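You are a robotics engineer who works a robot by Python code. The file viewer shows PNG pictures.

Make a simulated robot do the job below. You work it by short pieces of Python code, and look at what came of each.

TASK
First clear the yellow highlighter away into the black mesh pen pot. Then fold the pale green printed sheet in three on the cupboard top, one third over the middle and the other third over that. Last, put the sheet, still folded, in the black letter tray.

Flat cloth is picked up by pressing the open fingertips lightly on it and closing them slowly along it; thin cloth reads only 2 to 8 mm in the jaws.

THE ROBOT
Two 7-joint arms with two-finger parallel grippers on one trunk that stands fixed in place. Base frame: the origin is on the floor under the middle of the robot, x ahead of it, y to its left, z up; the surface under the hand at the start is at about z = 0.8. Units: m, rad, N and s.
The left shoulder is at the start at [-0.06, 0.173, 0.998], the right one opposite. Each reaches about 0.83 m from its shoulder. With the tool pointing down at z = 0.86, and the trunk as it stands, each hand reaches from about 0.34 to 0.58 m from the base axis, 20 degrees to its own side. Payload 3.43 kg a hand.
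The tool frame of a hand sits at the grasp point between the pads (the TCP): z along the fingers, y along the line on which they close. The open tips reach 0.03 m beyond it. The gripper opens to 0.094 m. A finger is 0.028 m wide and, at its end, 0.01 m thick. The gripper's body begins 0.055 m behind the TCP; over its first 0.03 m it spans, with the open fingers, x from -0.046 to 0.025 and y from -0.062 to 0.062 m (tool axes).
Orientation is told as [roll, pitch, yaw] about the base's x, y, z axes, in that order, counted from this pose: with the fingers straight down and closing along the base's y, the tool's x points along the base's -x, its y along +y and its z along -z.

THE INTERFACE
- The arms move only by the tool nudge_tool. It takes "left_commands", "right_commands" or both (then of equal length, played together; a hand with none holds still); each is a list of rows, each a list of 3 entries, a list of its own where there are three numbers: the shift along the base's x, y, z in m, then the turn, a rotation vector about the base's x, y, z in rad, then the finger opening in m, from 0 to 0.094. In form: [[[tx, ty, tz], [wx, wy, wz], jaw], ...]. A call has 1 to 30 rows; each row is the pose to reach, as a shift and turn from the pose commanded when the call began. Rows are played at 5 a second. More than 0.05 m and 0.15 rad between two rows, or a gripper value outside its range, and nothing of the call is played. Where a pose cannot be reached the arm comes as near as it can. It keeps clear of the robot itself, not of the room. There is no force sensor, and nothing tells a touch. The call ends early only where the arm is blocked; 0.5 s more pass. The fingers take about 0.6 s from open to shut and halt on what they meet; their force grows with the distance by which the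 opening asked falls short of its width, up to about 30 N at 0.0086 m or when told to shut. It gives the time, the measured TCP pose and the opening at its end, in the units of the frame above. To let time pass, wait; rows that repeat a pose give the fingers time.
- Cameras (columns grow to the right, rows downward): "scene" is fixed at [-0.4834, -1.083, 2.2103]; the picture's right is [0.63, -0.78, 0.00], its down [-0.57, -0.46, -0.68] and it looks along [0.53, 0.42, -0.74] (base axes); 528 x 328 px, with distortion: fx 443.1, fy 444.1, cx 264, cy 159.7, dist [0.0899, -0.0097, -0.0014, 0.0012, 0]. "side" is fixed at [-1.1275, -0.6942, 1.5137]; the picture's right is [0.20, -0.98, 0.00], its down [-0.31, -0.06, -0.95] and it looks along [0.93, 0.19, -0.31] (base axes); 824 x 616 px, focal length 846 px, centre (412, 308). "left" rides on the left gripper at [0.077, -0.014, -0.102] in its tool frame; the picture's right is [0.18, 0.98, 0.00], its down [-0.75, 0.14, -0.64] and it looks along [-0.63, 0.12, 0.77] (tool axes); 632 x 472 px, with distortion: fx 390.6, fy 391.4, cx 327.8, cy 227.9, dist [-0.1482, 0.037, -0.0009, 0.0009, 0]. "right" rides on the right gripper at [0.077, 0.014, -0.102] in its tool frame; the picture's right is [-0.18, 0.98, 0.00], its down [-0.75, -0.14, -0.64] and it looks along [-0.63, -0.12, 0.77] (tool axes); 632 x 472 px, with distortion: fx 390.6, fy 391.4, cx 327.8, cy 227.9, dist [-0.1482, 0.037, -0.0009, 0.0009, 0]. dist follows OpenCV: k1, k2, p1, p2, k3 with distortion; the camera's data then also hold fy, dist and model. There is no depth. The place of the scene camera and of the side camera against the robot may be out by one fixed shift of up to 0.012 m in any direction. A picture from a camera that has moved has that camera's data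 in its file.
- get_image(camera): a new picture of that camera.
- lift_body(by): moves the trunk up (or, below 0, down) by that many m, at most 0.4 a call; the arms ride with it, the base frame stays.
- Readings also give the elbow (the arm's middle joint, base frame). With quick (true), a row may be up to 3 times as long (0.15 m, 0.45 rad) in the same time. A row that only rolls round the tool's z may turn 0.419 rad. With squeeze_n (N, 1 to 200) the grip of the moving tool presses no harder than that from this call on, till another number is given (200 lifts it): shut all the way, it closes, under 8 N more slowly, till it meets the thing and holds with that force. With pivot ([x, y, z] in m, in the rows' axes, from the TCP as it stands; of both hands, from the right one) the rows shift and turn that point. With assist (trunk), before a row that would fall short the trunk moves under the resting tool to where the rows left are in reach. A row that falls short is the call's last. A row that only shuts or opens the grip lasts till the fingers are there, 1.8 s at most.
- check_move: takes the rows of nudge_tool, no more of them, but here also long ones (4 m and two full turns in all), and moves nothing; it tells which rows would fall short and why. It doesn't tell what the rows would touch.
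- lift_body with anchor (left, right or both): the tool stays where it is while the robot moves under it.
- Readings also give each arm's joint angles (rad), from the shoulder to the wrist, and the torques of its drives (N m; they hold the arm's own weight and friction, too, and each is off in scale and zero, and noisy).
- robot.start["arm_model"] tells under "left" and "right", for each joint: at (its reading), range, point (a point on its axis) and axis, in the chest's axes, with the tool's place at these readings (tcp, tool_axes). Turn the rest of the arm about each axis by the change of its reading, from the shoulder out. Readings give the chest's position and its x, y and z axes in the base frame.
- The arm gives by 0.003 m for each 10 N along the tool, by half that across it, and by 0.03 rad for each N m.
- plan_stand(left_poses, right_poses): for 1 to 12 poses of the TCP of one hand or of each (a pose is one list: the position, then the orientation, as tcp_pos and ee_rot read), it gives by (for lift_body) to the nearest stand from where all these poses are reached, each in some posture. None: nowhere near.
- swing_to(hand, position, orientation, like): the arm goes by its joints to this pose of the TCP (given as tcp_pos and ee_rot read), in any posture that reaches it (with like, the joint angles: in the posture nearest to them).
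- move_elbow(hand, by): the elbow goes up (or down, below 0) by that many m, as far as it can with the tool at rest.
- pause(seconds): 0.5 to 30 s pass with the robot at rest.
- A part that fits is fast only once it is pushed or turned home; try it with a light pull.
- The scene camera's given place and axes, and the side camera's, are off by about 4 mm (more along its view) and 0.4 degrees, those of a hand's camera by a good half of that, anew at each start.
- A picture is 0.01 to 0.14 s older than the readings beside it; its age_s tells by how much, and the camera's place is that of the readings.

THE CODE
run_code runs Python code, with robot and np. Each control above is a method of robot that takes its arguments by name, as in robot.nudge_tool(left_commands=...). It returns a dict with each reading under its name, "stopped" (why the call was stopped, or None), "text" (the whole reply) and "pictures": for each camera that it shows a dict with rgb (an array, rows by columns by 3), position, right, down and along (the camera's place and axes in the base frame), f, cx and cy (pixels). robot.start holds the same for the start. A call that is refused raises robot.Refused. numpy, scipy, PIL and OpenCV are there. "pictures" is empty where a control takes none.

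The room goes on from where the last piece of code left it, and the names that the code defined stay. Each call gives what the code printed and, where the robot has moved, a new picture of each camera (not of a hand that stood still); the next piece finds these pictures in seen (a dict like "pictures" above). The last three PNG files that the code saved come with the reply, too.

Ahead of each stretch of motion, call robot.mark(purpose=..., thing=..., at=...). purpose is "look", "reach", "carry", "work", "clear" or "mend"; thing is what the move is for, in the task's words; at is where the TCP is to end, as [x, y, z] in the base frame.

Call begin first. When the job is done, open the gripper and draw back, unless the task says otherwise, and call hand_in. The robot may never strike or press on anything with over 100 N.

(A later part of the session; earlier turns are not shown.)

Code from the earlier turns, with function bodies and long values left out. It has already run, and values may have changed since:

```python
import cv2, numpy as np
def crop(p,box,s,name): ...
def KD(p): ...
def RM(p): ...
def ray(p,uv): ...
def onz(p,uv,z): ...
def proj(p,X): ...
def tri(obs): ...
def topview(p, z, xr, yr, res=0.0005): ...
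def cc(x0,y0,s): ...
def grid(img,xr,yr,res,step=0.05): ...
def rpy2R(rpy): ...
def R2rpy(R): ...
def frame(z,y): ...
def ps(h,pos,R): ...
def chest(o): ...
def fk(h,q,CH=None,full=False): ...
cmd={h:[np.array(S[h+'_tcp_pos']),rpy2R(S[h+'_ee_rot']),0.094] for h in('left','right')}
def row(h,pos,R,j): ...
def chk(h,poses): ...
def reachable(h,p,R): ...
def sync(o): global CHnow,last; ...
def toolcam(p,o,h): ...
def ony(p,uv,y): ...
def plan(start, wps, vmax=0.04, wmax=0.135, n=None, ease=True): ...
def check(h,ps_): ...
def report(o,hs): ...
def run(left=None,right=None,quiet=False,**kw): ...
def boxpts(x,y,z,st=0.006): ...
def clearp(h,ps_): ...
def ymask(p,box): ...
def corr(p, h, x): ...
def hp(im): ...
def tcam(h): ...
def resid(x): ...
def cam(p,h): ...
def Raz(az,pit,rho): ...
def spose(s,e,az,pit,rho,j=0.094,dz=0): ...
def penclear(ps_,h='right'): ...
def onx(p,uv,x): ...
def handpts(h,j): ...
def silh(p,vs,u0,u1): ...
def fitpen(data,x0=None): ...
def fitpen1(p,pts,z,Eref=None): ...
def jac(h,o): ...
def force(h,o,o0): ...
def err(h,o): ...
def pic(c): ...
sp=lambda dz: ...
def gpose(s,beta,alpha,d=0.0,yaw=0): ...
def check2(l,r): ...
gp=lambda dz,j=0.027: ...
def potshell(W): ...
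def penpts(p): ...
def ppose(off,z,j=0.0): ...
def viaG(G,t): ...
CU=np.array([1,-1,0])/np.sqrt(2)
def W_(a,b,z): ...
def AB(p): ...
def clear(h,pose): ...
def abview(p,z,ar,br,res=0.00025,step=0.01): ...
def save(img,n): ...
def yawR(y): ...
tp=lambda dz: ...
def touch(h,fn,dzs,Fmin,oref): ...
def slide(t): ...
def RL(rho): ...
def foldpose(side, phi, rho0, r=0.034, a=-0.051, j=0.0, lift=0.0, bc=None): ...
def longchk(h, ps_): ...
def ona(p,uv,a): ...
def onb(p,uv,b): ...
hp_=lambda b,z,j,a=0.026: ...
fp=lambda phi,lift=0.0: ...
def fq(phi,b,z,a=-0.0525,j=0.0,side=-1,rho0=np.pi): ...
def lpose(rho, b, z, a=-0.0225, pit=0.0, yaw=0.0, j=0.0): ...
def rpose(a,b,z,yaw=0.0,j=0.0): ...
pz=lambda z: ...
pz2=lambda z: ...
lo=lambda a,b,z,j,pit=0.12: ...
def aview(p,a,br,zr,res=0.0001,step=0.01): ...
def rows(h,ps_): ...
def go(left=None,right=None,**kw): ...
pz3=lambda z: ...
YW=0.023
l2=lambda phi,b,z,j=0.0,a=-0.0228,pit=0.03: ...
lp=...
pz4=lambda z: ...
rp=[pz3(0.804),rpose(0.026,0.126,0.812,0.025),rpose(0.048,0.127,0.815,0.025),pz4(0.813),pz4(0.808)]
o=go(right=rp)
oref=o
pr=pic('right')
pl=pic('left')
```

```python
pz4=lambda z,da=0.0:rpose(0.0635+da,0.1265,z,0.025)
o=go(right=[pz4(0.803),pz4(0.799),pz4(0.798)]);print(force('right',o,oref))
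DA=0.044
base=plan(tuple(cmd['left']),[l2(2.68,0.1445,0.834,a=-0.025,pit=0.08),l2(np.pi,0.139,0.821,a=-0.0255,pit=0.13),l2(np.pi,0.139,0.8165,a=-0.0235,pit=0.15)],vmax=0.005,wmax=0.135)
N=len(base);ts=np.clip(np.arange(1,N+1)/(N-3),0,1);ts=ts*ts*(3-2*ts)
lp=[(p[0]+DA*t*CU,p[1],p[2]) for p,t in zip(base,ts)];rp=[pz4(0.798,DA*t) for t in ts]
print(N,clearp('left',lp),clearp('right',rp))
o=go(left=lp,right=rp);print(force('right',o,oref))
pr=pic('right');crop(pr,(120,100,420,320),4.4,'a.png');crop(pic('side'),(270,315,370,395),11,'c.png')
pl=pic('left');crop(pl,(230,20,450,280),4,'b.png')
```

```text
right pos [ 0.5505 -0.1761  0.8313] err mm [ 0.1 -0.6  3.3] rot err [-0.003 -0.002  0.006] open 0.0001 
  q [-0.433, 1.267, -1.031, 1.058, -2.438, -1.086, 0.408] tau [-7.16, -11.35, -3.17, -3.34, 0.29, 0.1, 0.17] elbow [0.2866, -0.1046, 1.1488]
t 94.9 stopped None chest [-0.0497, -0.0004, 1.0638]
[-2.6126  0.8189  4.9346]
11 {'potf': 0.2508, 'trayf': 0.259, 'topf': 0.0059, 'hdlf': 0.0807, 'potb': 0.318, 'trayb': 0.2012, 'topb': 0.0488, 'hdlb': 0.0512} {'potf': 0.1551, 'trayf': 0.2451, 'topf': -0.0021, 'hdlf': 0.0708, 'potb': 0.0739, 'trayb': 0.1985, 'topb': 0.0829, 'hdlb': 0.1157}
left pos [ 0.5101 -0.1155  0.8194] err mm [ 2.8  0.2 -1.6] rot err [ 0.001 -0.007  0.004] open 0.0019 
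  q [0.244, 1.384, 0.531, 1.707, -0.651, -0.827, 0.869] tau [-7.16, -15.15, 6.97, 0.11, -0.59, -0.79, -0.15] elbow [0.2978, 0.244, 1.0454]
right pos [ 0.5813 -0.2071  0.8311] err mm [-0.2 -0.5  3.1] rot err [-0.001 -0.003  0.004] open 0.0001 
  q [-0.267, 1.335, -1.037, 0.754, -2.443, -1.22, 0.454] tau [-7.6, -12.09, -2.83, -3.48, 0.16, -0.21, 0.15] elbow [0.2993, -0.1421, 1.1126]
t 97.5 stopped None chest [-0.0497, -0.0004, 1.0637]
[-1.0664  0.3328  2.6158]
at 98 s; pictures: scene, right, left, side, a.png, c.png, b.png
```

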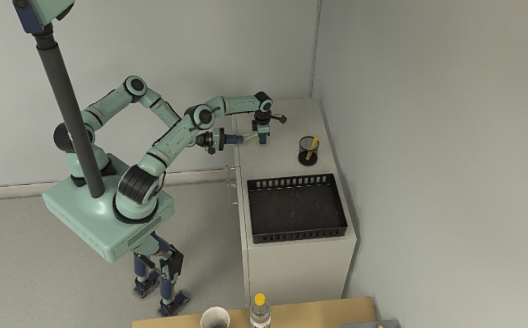

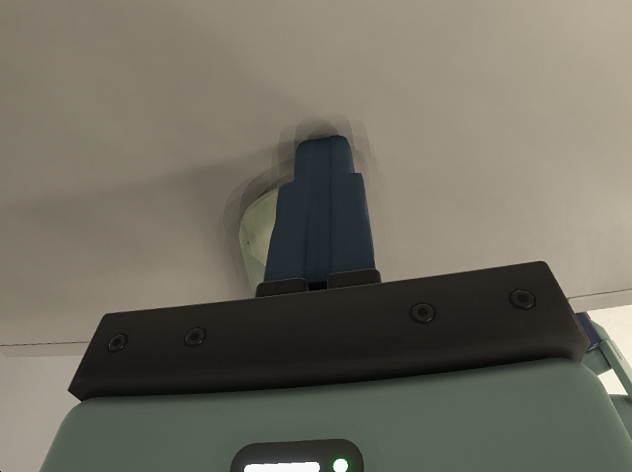

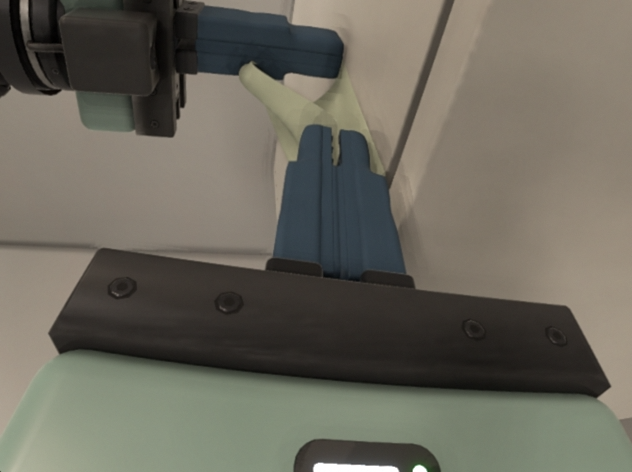

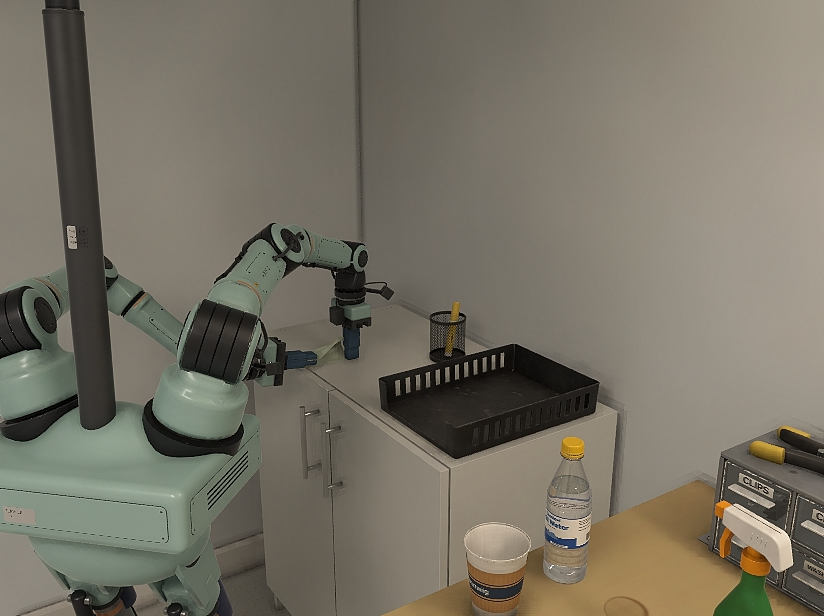

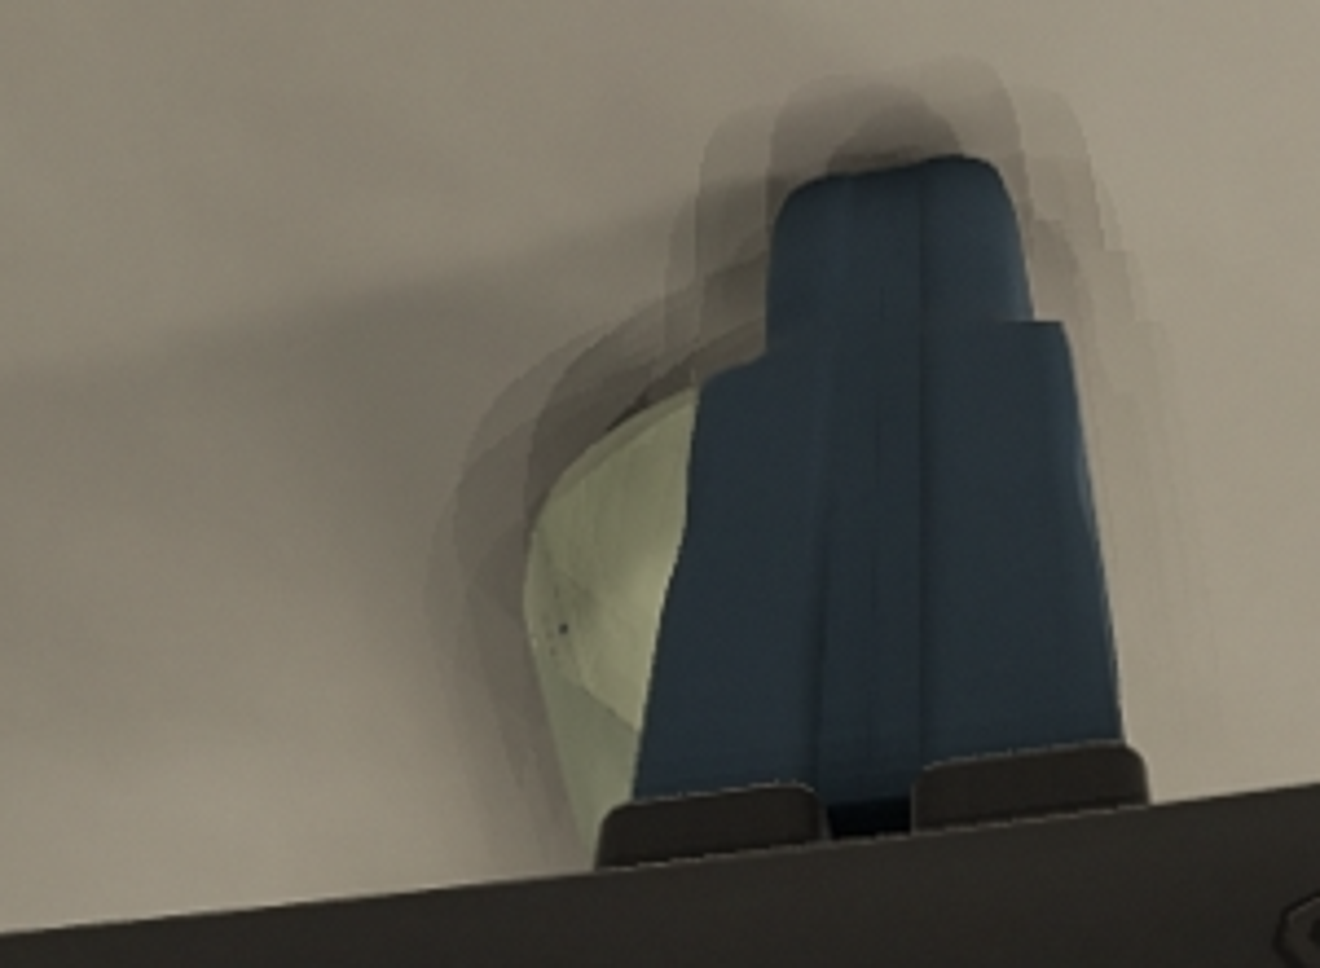

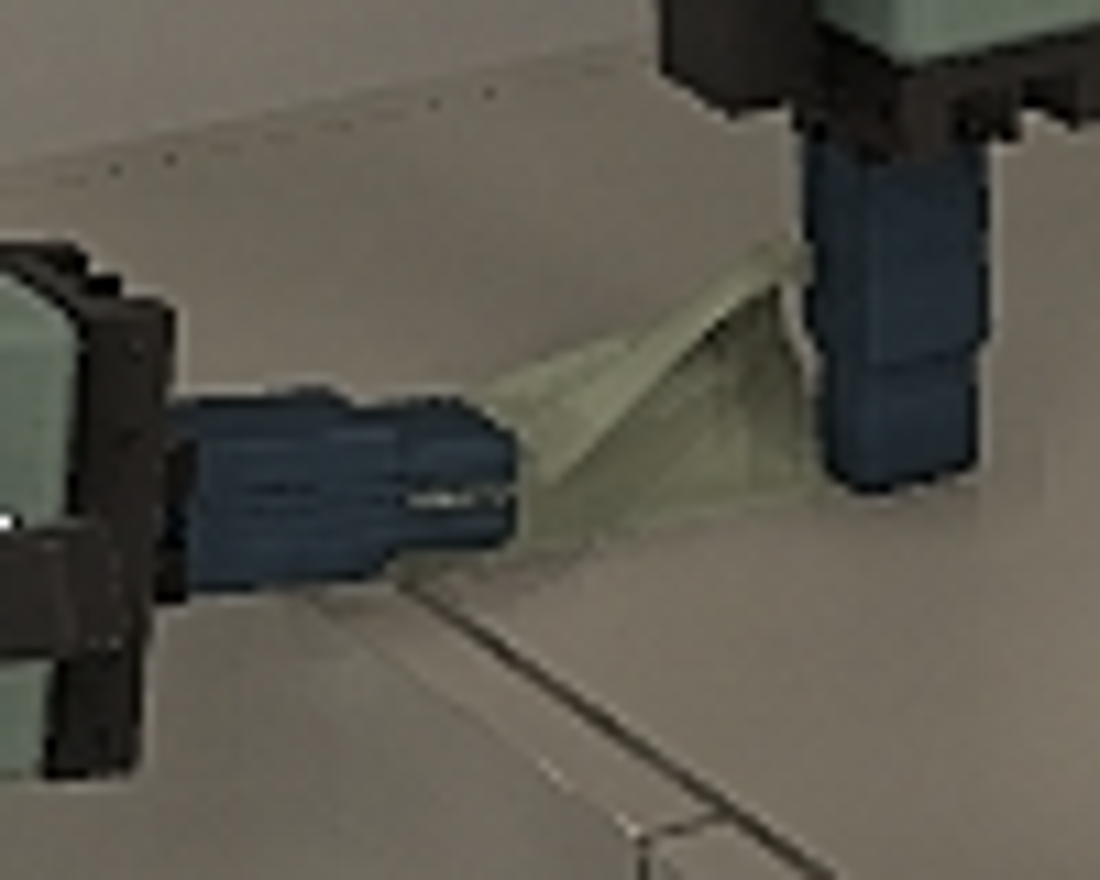

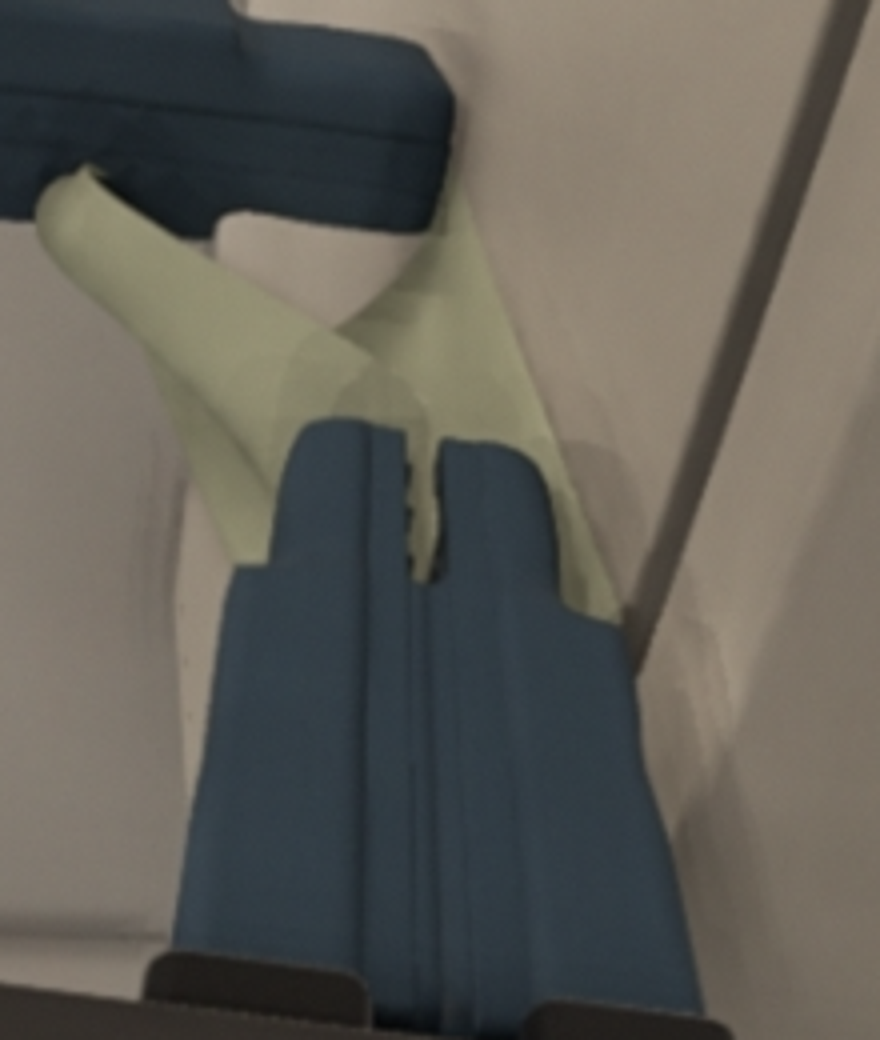

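```python
g=cc(230,20,4)
for uv in[(462,190),(500,300),(560,450),(622,608)]: print('crease1',AB(onz(pl,g(*uv),0.8015)))
pL=np.array(last['left_tcp_pos']);RLm=rpy2R(last['left_ee_rot'])
print('left tips',AB(pL+0.03*RLm[:,2]),'cam',AB(pl['position']),AB(np.array(last['right_tcp_pos'])))
print('flap corner',ona(pl,g(90,170),0.092),'flap edge',ona(pl,g(375,360),0.035))
print('right tip',ona(pl,g(455,100),0.0935),ona(pl,g(432,232),0.0935))
```

```text
crease1 [0.0797 0.1238 0.8015]
crease1 [0.0529 0.1262 0.8015]
crease1 [0.0219 0.1275 0.8015]
crease1 [-0.0026  0.1285  0.8015]
left tips [0.0223 0.1412 0.815 ] cam [-0.105   0.0622  0.8479] [0.1078 0.126  0.8311]
flap corner [0.092  0.1312 0.8457] flap edge [0.035  0.1266 0.8177]
right tip [0.0935 0.1171 0.8014] [0.0935 0.1345 0.8008]
at 98 s; pictures: none, as the robot has not moved
```

```python
orefL=last
l3=lambda z,a=0.0205,j=0.0,b=0.139:l2(np.pi,b,z,a=a,pit=0.15,j=j)
o=go(left=[l3(0.8135),l3(0.8112)]);print(force('left',o,orefL))
pl=pic('left');crop(pl,(230,20,450,280),4,'b.png')
rp=plan(tuple(cmd['right']),[rpose(0.112,0.1265,0.808,0.025),rpose(0.116,0.135,0.845,0.025),rpose(0.085,0.163,0.858,0.025),rpose(0.054,0.172,0.846,0.025)],vmax=0.02)
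robot.mark(purpose='work',thing='crease the second fold',at=[float(x) for x in rpose(0.052,0.171,0.803)[0]])
o=go(right=rp);oref=o
pr=pic('right');crop(pr,(180,20,532,300),3.8,'a.png');crop(pic('side'),(270,315,370,395),11,'c.png')
```

```text
left pos [ 0.5085 -0.1146  0.8166] err mm [1.2 1.1 0.9] rot err [-0.003 -0.01   0.004] open 0.0019 
  q [0.246, 1.395, 0.529, 1.7, -0.661, -0.831, 0.871] tau [-5.69, -12.78, 5.66, -0.14, -0.35, -0.28, -0.08] elbow [0.2978, 0.2393, 1.0435]
t 98.4 stopped None chest [-0.0498, -0.0004, 1.0638]
[-1.5864  0.7701  5.1813]
right pos [ 0.5753 -0.1384  0.8767] err mm [-0.5 -1.8  0.7] rot err [-0.002 -0.003  0.002] open 0.0001 
  q [-0.435, 1.297, -1.073, 0.815, -2.449, -1.272, 0.553] tau [-8.85, -12.82, -3.62, -4.13, 0.22, -0.14, 0.18] elbow [0.2838, -0.1, 1.1414]
t 100.6 stopped None chest [-0.0498, -0.0004, 1.0637]
at 101 s; pictures: scene, right, left, side, b.png, a.png, c.png
```

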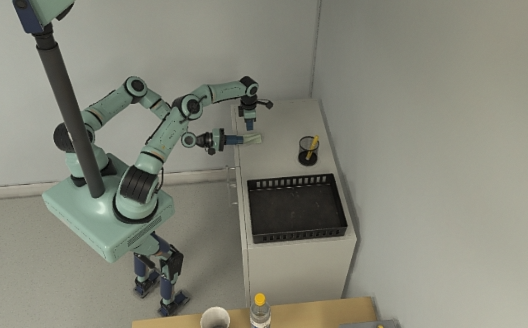

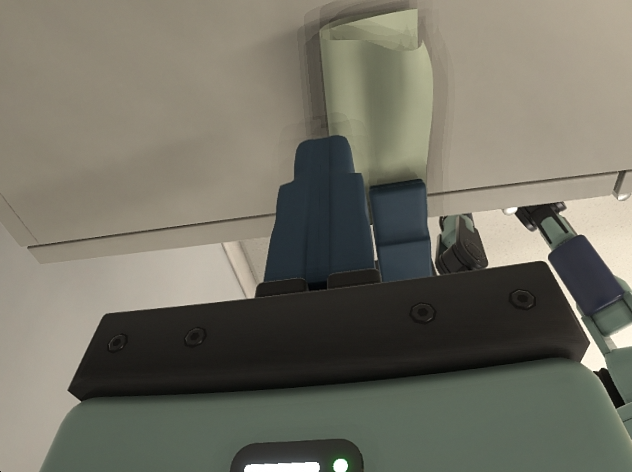

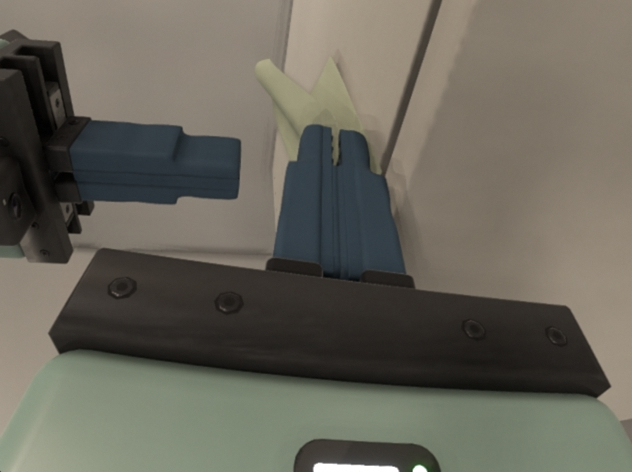

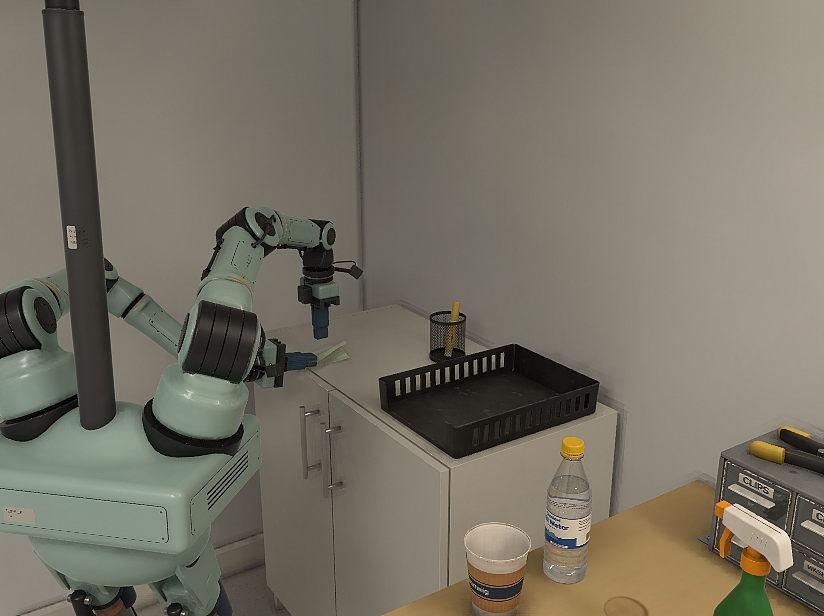

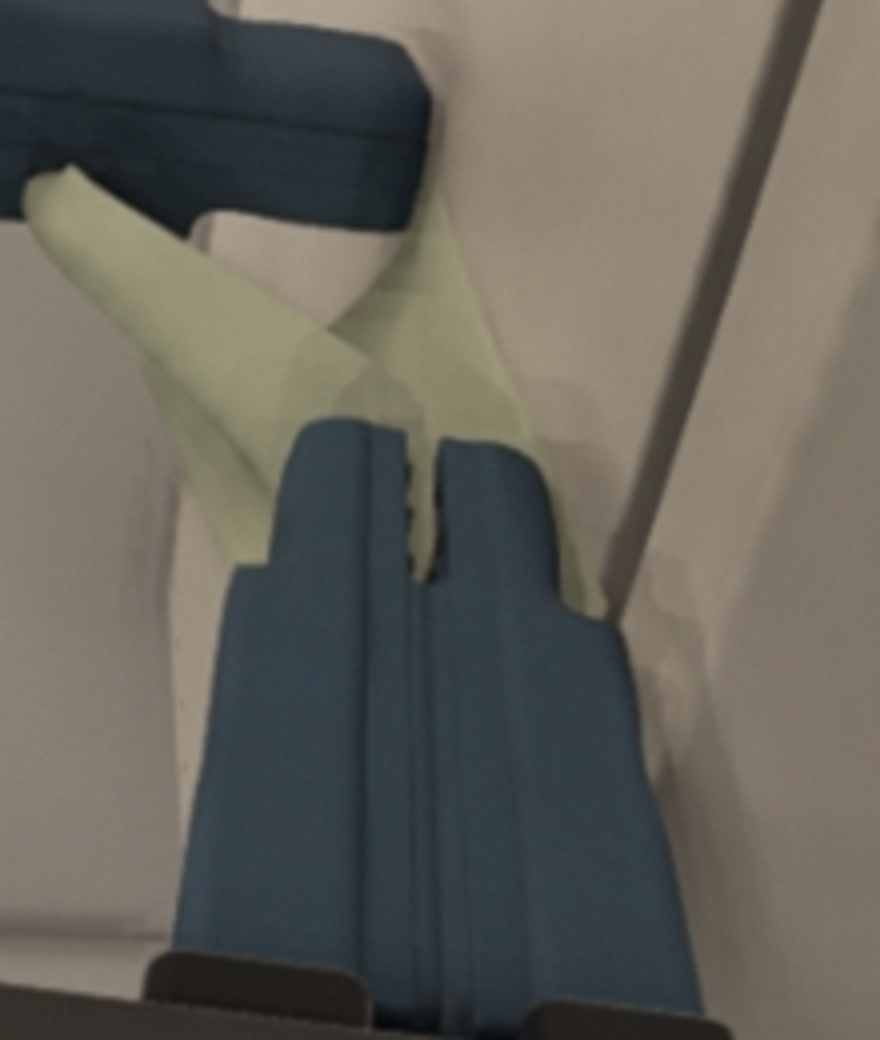

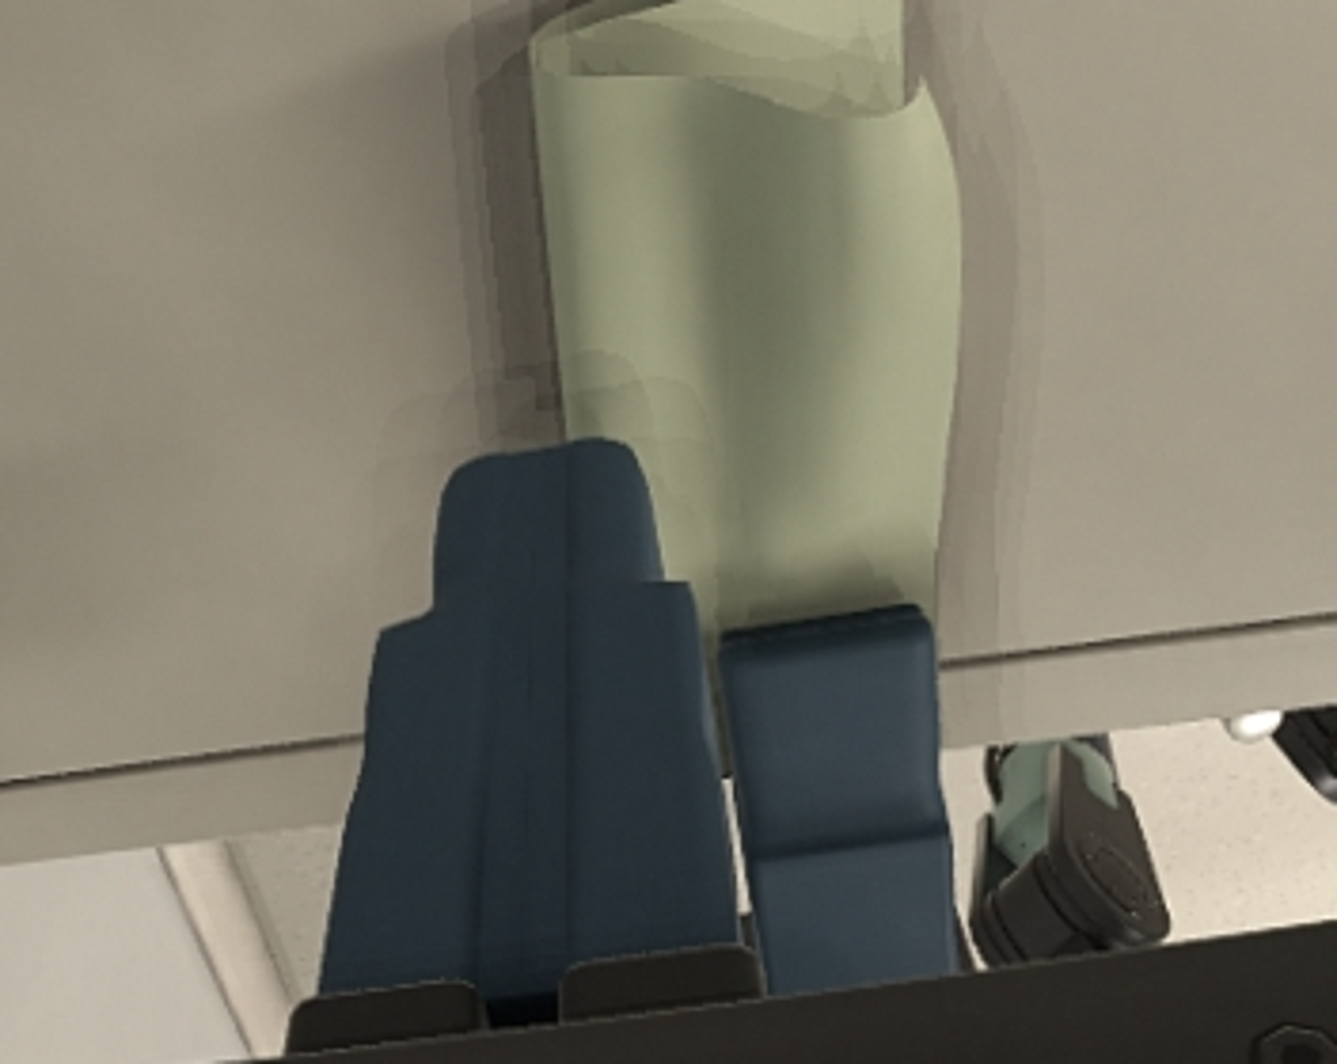

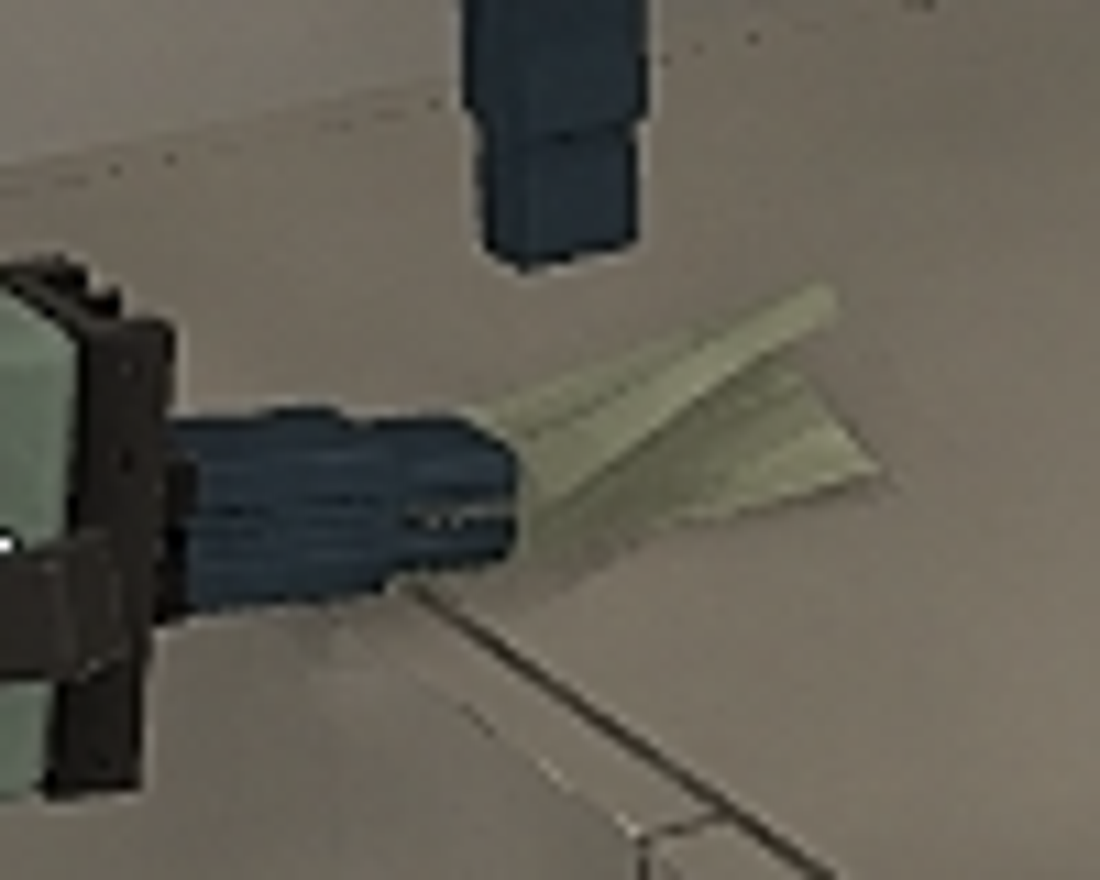

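```python
save(abview(pr,0.802,(-0.02,0.12),(0.09,0.22),0.00014),'a.png');save(abview(pr,0.81,(-0.02,0.12),(0.09,0.22),0.00014),'b.png');crop(pr,(290,0,460,90),8,'c.png');print(AB(pr['position']))
```

```text
[0.1347 0.1579 0.9802]
at 101 s; pictures: a.png, b.png, c.png
```

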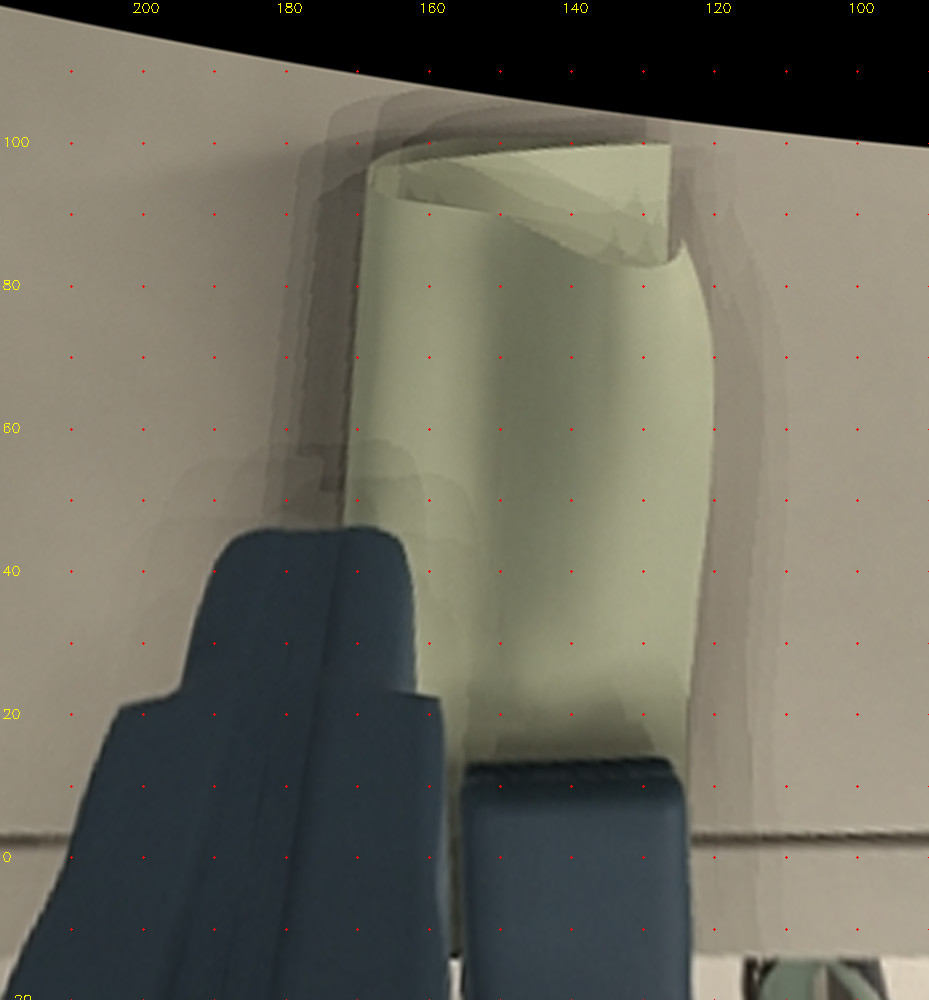

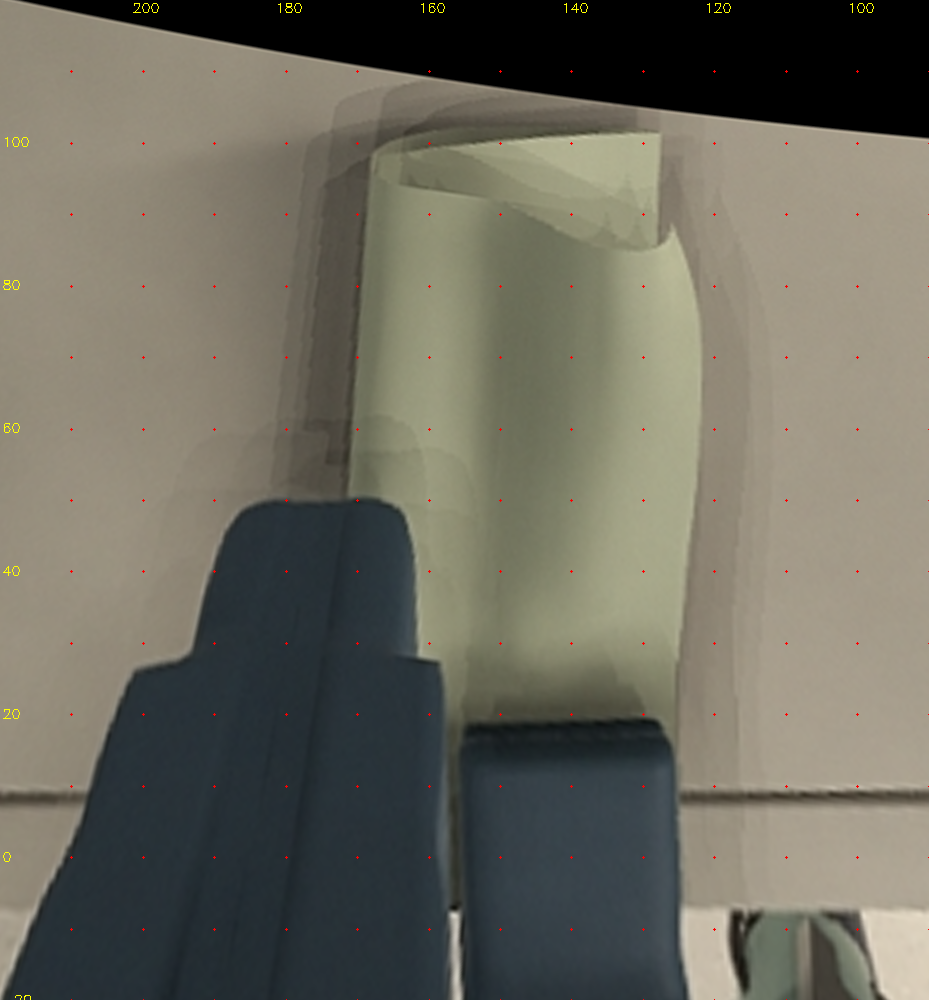

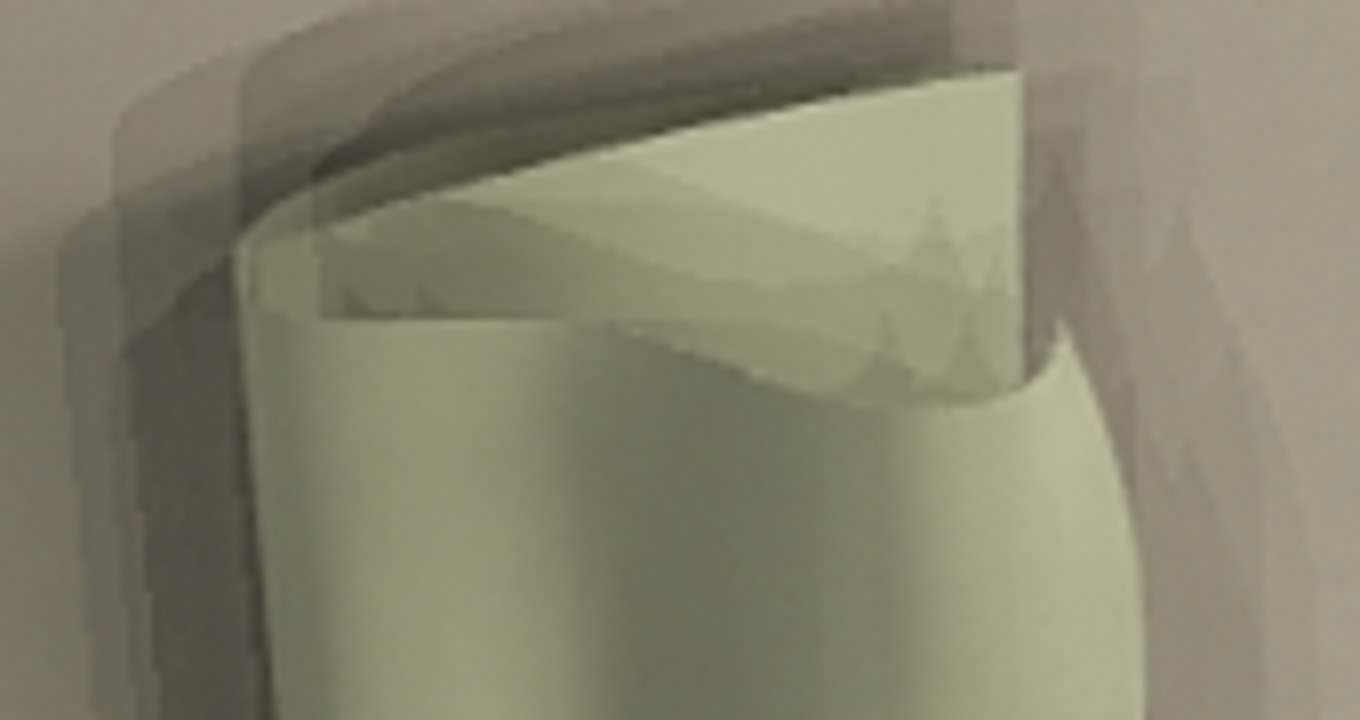

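```python
q1=lambda z:rpose(0.047,0.1725,z,0.0)
o=go(right=[rpose(0.049,0.171,0.832,0.01),rpose(0.047,0.1705,0.821,0.0),rpose(0.047,0.171,0.813,0.0),q1(0.806),q1(0.801),q1(0.797),q1(0.795)]);print(force('right',o,oref))
pr=pic('right');crop(pr,(230,20,532,300),3.8,'a.png');crop(pic('side'),(270,315,370,395),11,'c.png')
save(abview(pr,0.803,(-0.02,0.12),(0.09,0.22),0.00014),'b.png')
```

```text
right pos [ 0.5714 -0.1313  0.8324] err mm [ 0.2 -0.   7.4] rot err [-0.001 -0.002  0.009] open 0.0001 
  q [-0.431, 1.36, -1.054, 0.859, -2.414, -1.183, 0.557] tau [-5.78, -8.76, -1.98, -2.51, 0.34, 0.21, 0.22] elbow [0.2892, -0.0942, 1.1244]
t 102.2 stopped None chest [-0.0502, 0.0013, 1.0625]
[-2.0716  1.0406  9.5127]
at 102 s; pictures: scene, right, side, a.png, c.png, b.png
```

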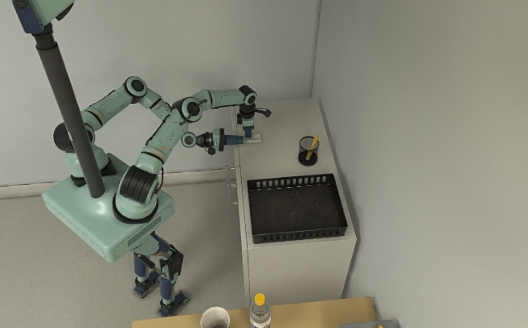

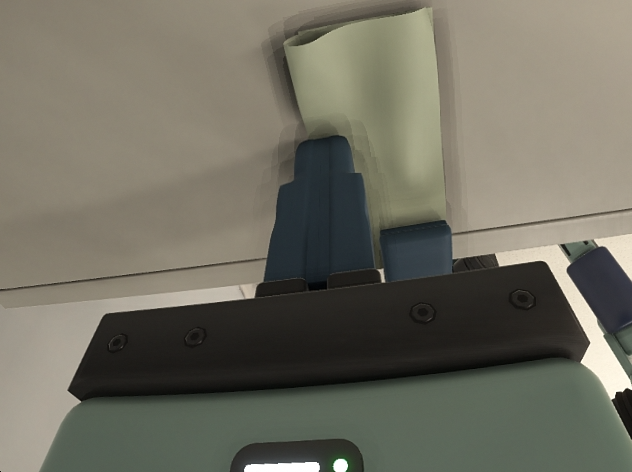

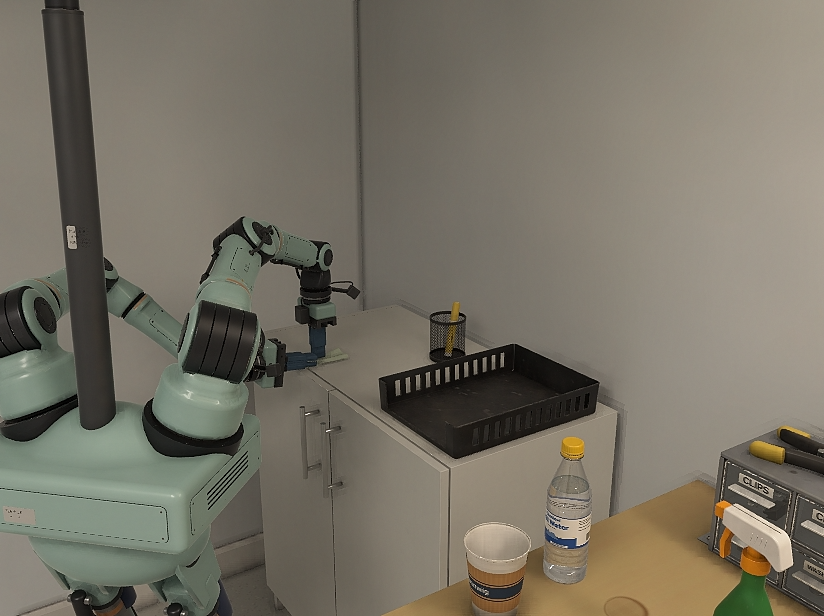

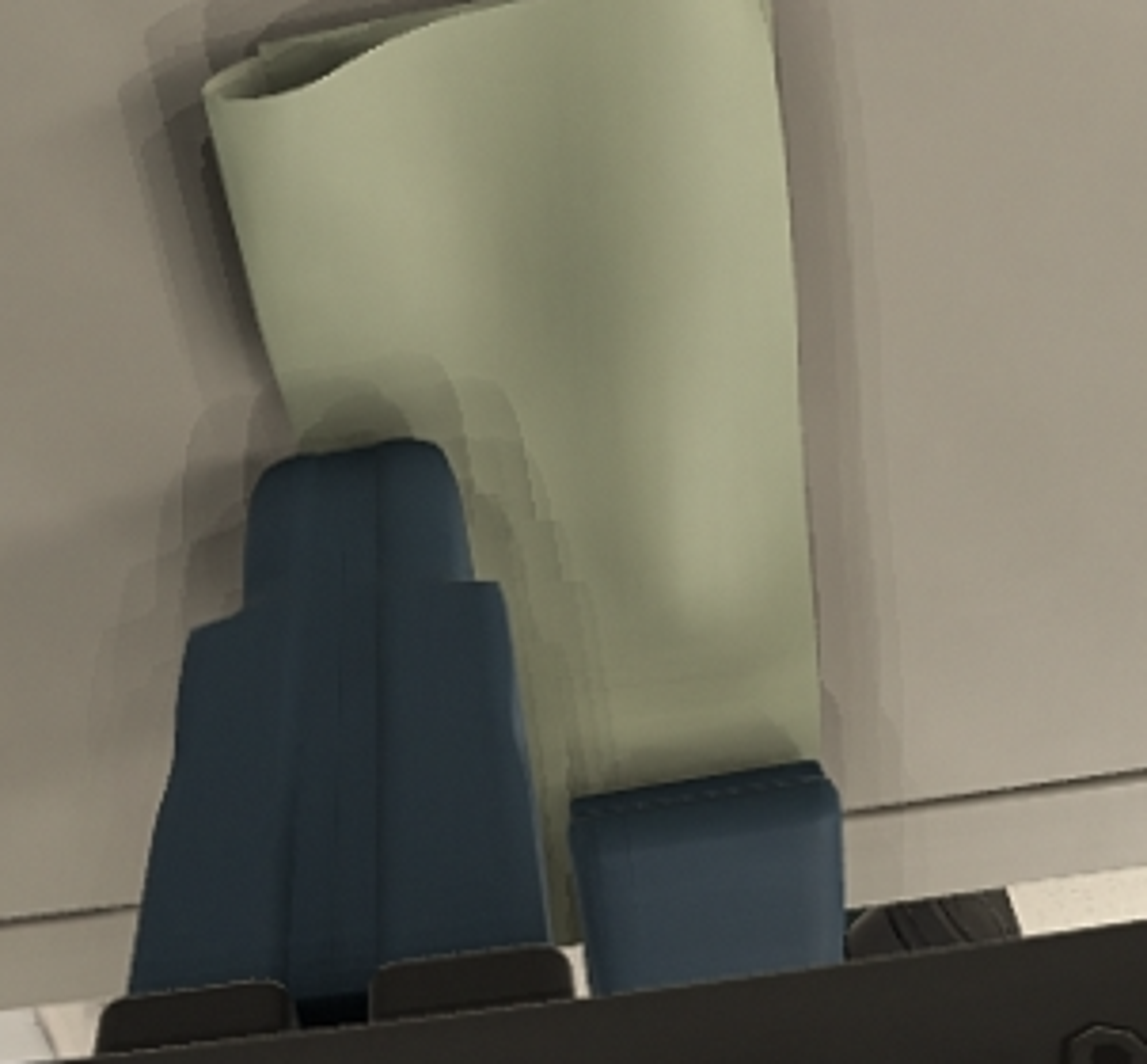

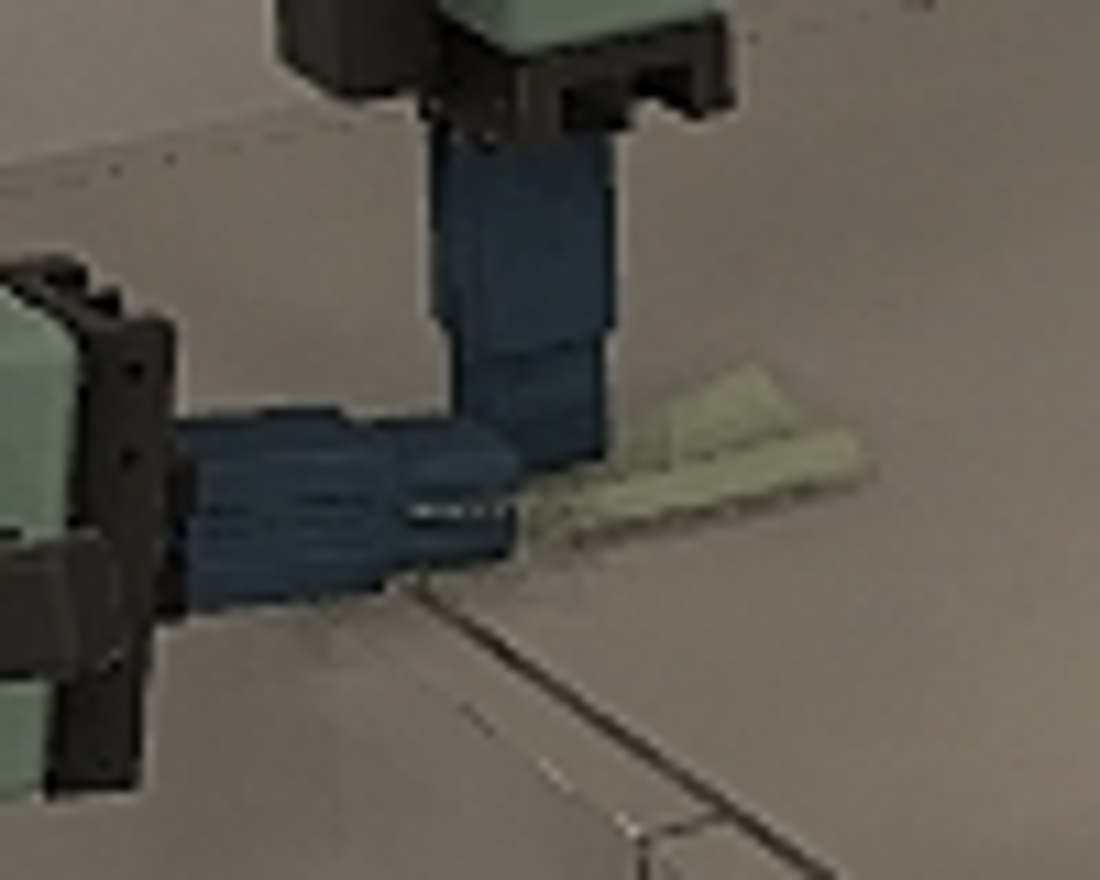

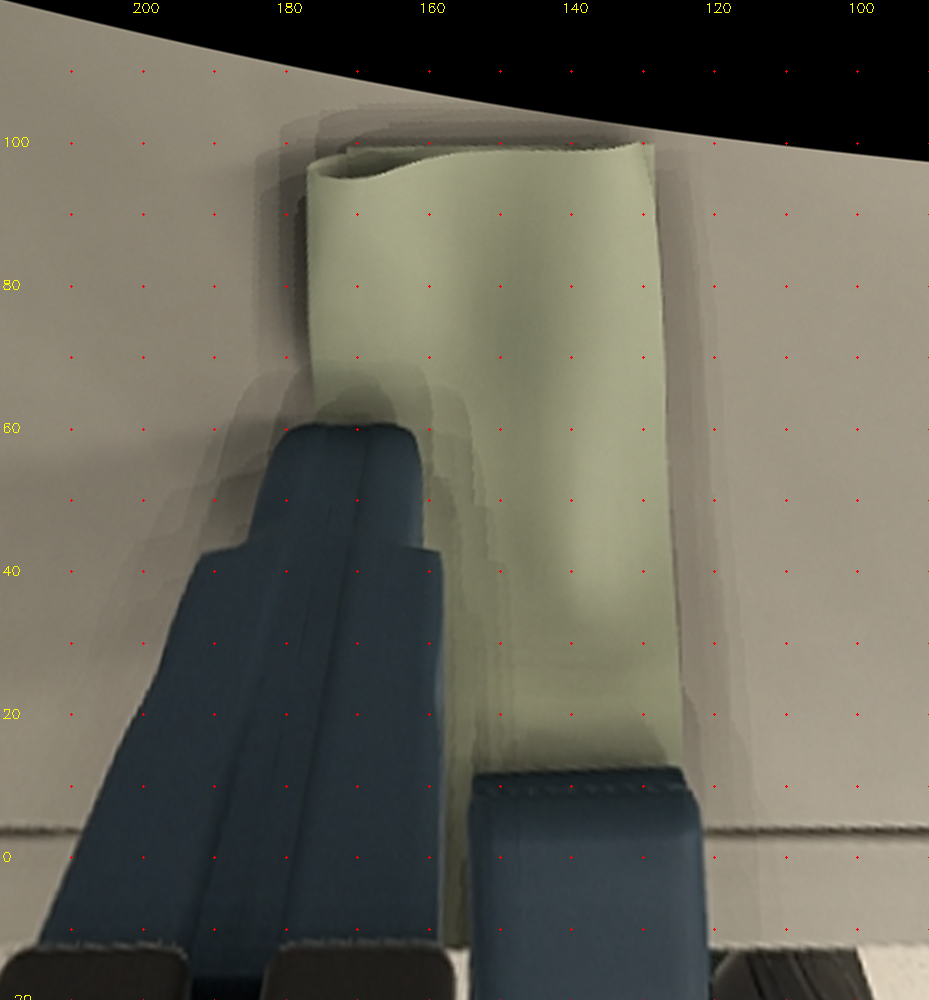

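```python
q2=lambda z:rpose(0.083,0.174,z,0.0)
rp=[q1(0.806),rpose(0.053,0.173,0.817,0.0),rpose(0.072,0.173,0.823,0.0),q2(0.819),q2(0.810),q2(0.803),q2(0.798),q2(0.795)]
o=go(right=rp);print(force('right',o,oref))
lp=[l3(0.8165,j=0.004),l3(0.8195,j=0.009),l3(0.8205,a=0.012,j=0.009),l3(0.822,a=-0.004,j=0.009),l2(np.pi,0.142,0.820,a=-0.028,pit=0.13,j=0.012),l2(np.pi,0.148,0.811,a=-0.052,pit=0.09,j=0.026),l2(np.pi,0.151,0.806,a=-0.064,pit=0.07,j=0.036)]
print(clearp('left',lp))
robot.mark(purpose='clear',thing='second flap of the sheet',at=[float(x) for x in lp[-1][0]])
o=go(left=lp)
pr=pic('right');crop(pr,(230,60,532,300),3.8,'a.png');crop(pic('side'),(270,315,370,395),11,'c.png')
pl=pic('left');save(aview(pl,0.0,(0.10,0.21),(0.785,0.84)),'b.png')
```

```text
right pos [ 0.5974 -0.1567  0.8313] err mm [-0.3 -1.   6.3] rot err [-0.002 -0.003  0.007] open 0.0001 
  q [-0.243, 1.438, -1.068, 0.496, -2.417, -1.333, 0.635] tau [-6.69, -10.01, -1.51, -2.51, 0.45, 0.21, 0.13] elbow [0.3021, -0.1412, 1.0818]
t 104.0 stopped None chest [-0.0502, 0.0013, 1.0625]
[-0.8282  0.2938  6.4124]
{'potf': 0.2502, 'trayf': 0.2591, 'topf': 0.0039, 'hdlf': 0.0798, 'potb': 0.318, 'trayb': 0.2012, 'topb': 0.0488, 'hdlb': 0.0606}
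left pos [ 0.456  -0.047   0.8074] err mm [ 0.1  0.3 -0.7] rot err [-0.001 -0.004  0.002] open 0.0358 
  q [0.436, 1.353, 0.461, 1.915, -0.883, -0.998, 0.897] tau [-5.53, -12.88, 6.24, 0.9, -0.7, -0.83, -0.15] elbow [0.28, 0.3006, 1.0356]
t 106.0 stopped None chest [-0.0506, 0.0011, 1.0621]
at 106 s; pictures: scene, right, left, side, a.png, c.png, b.png
```

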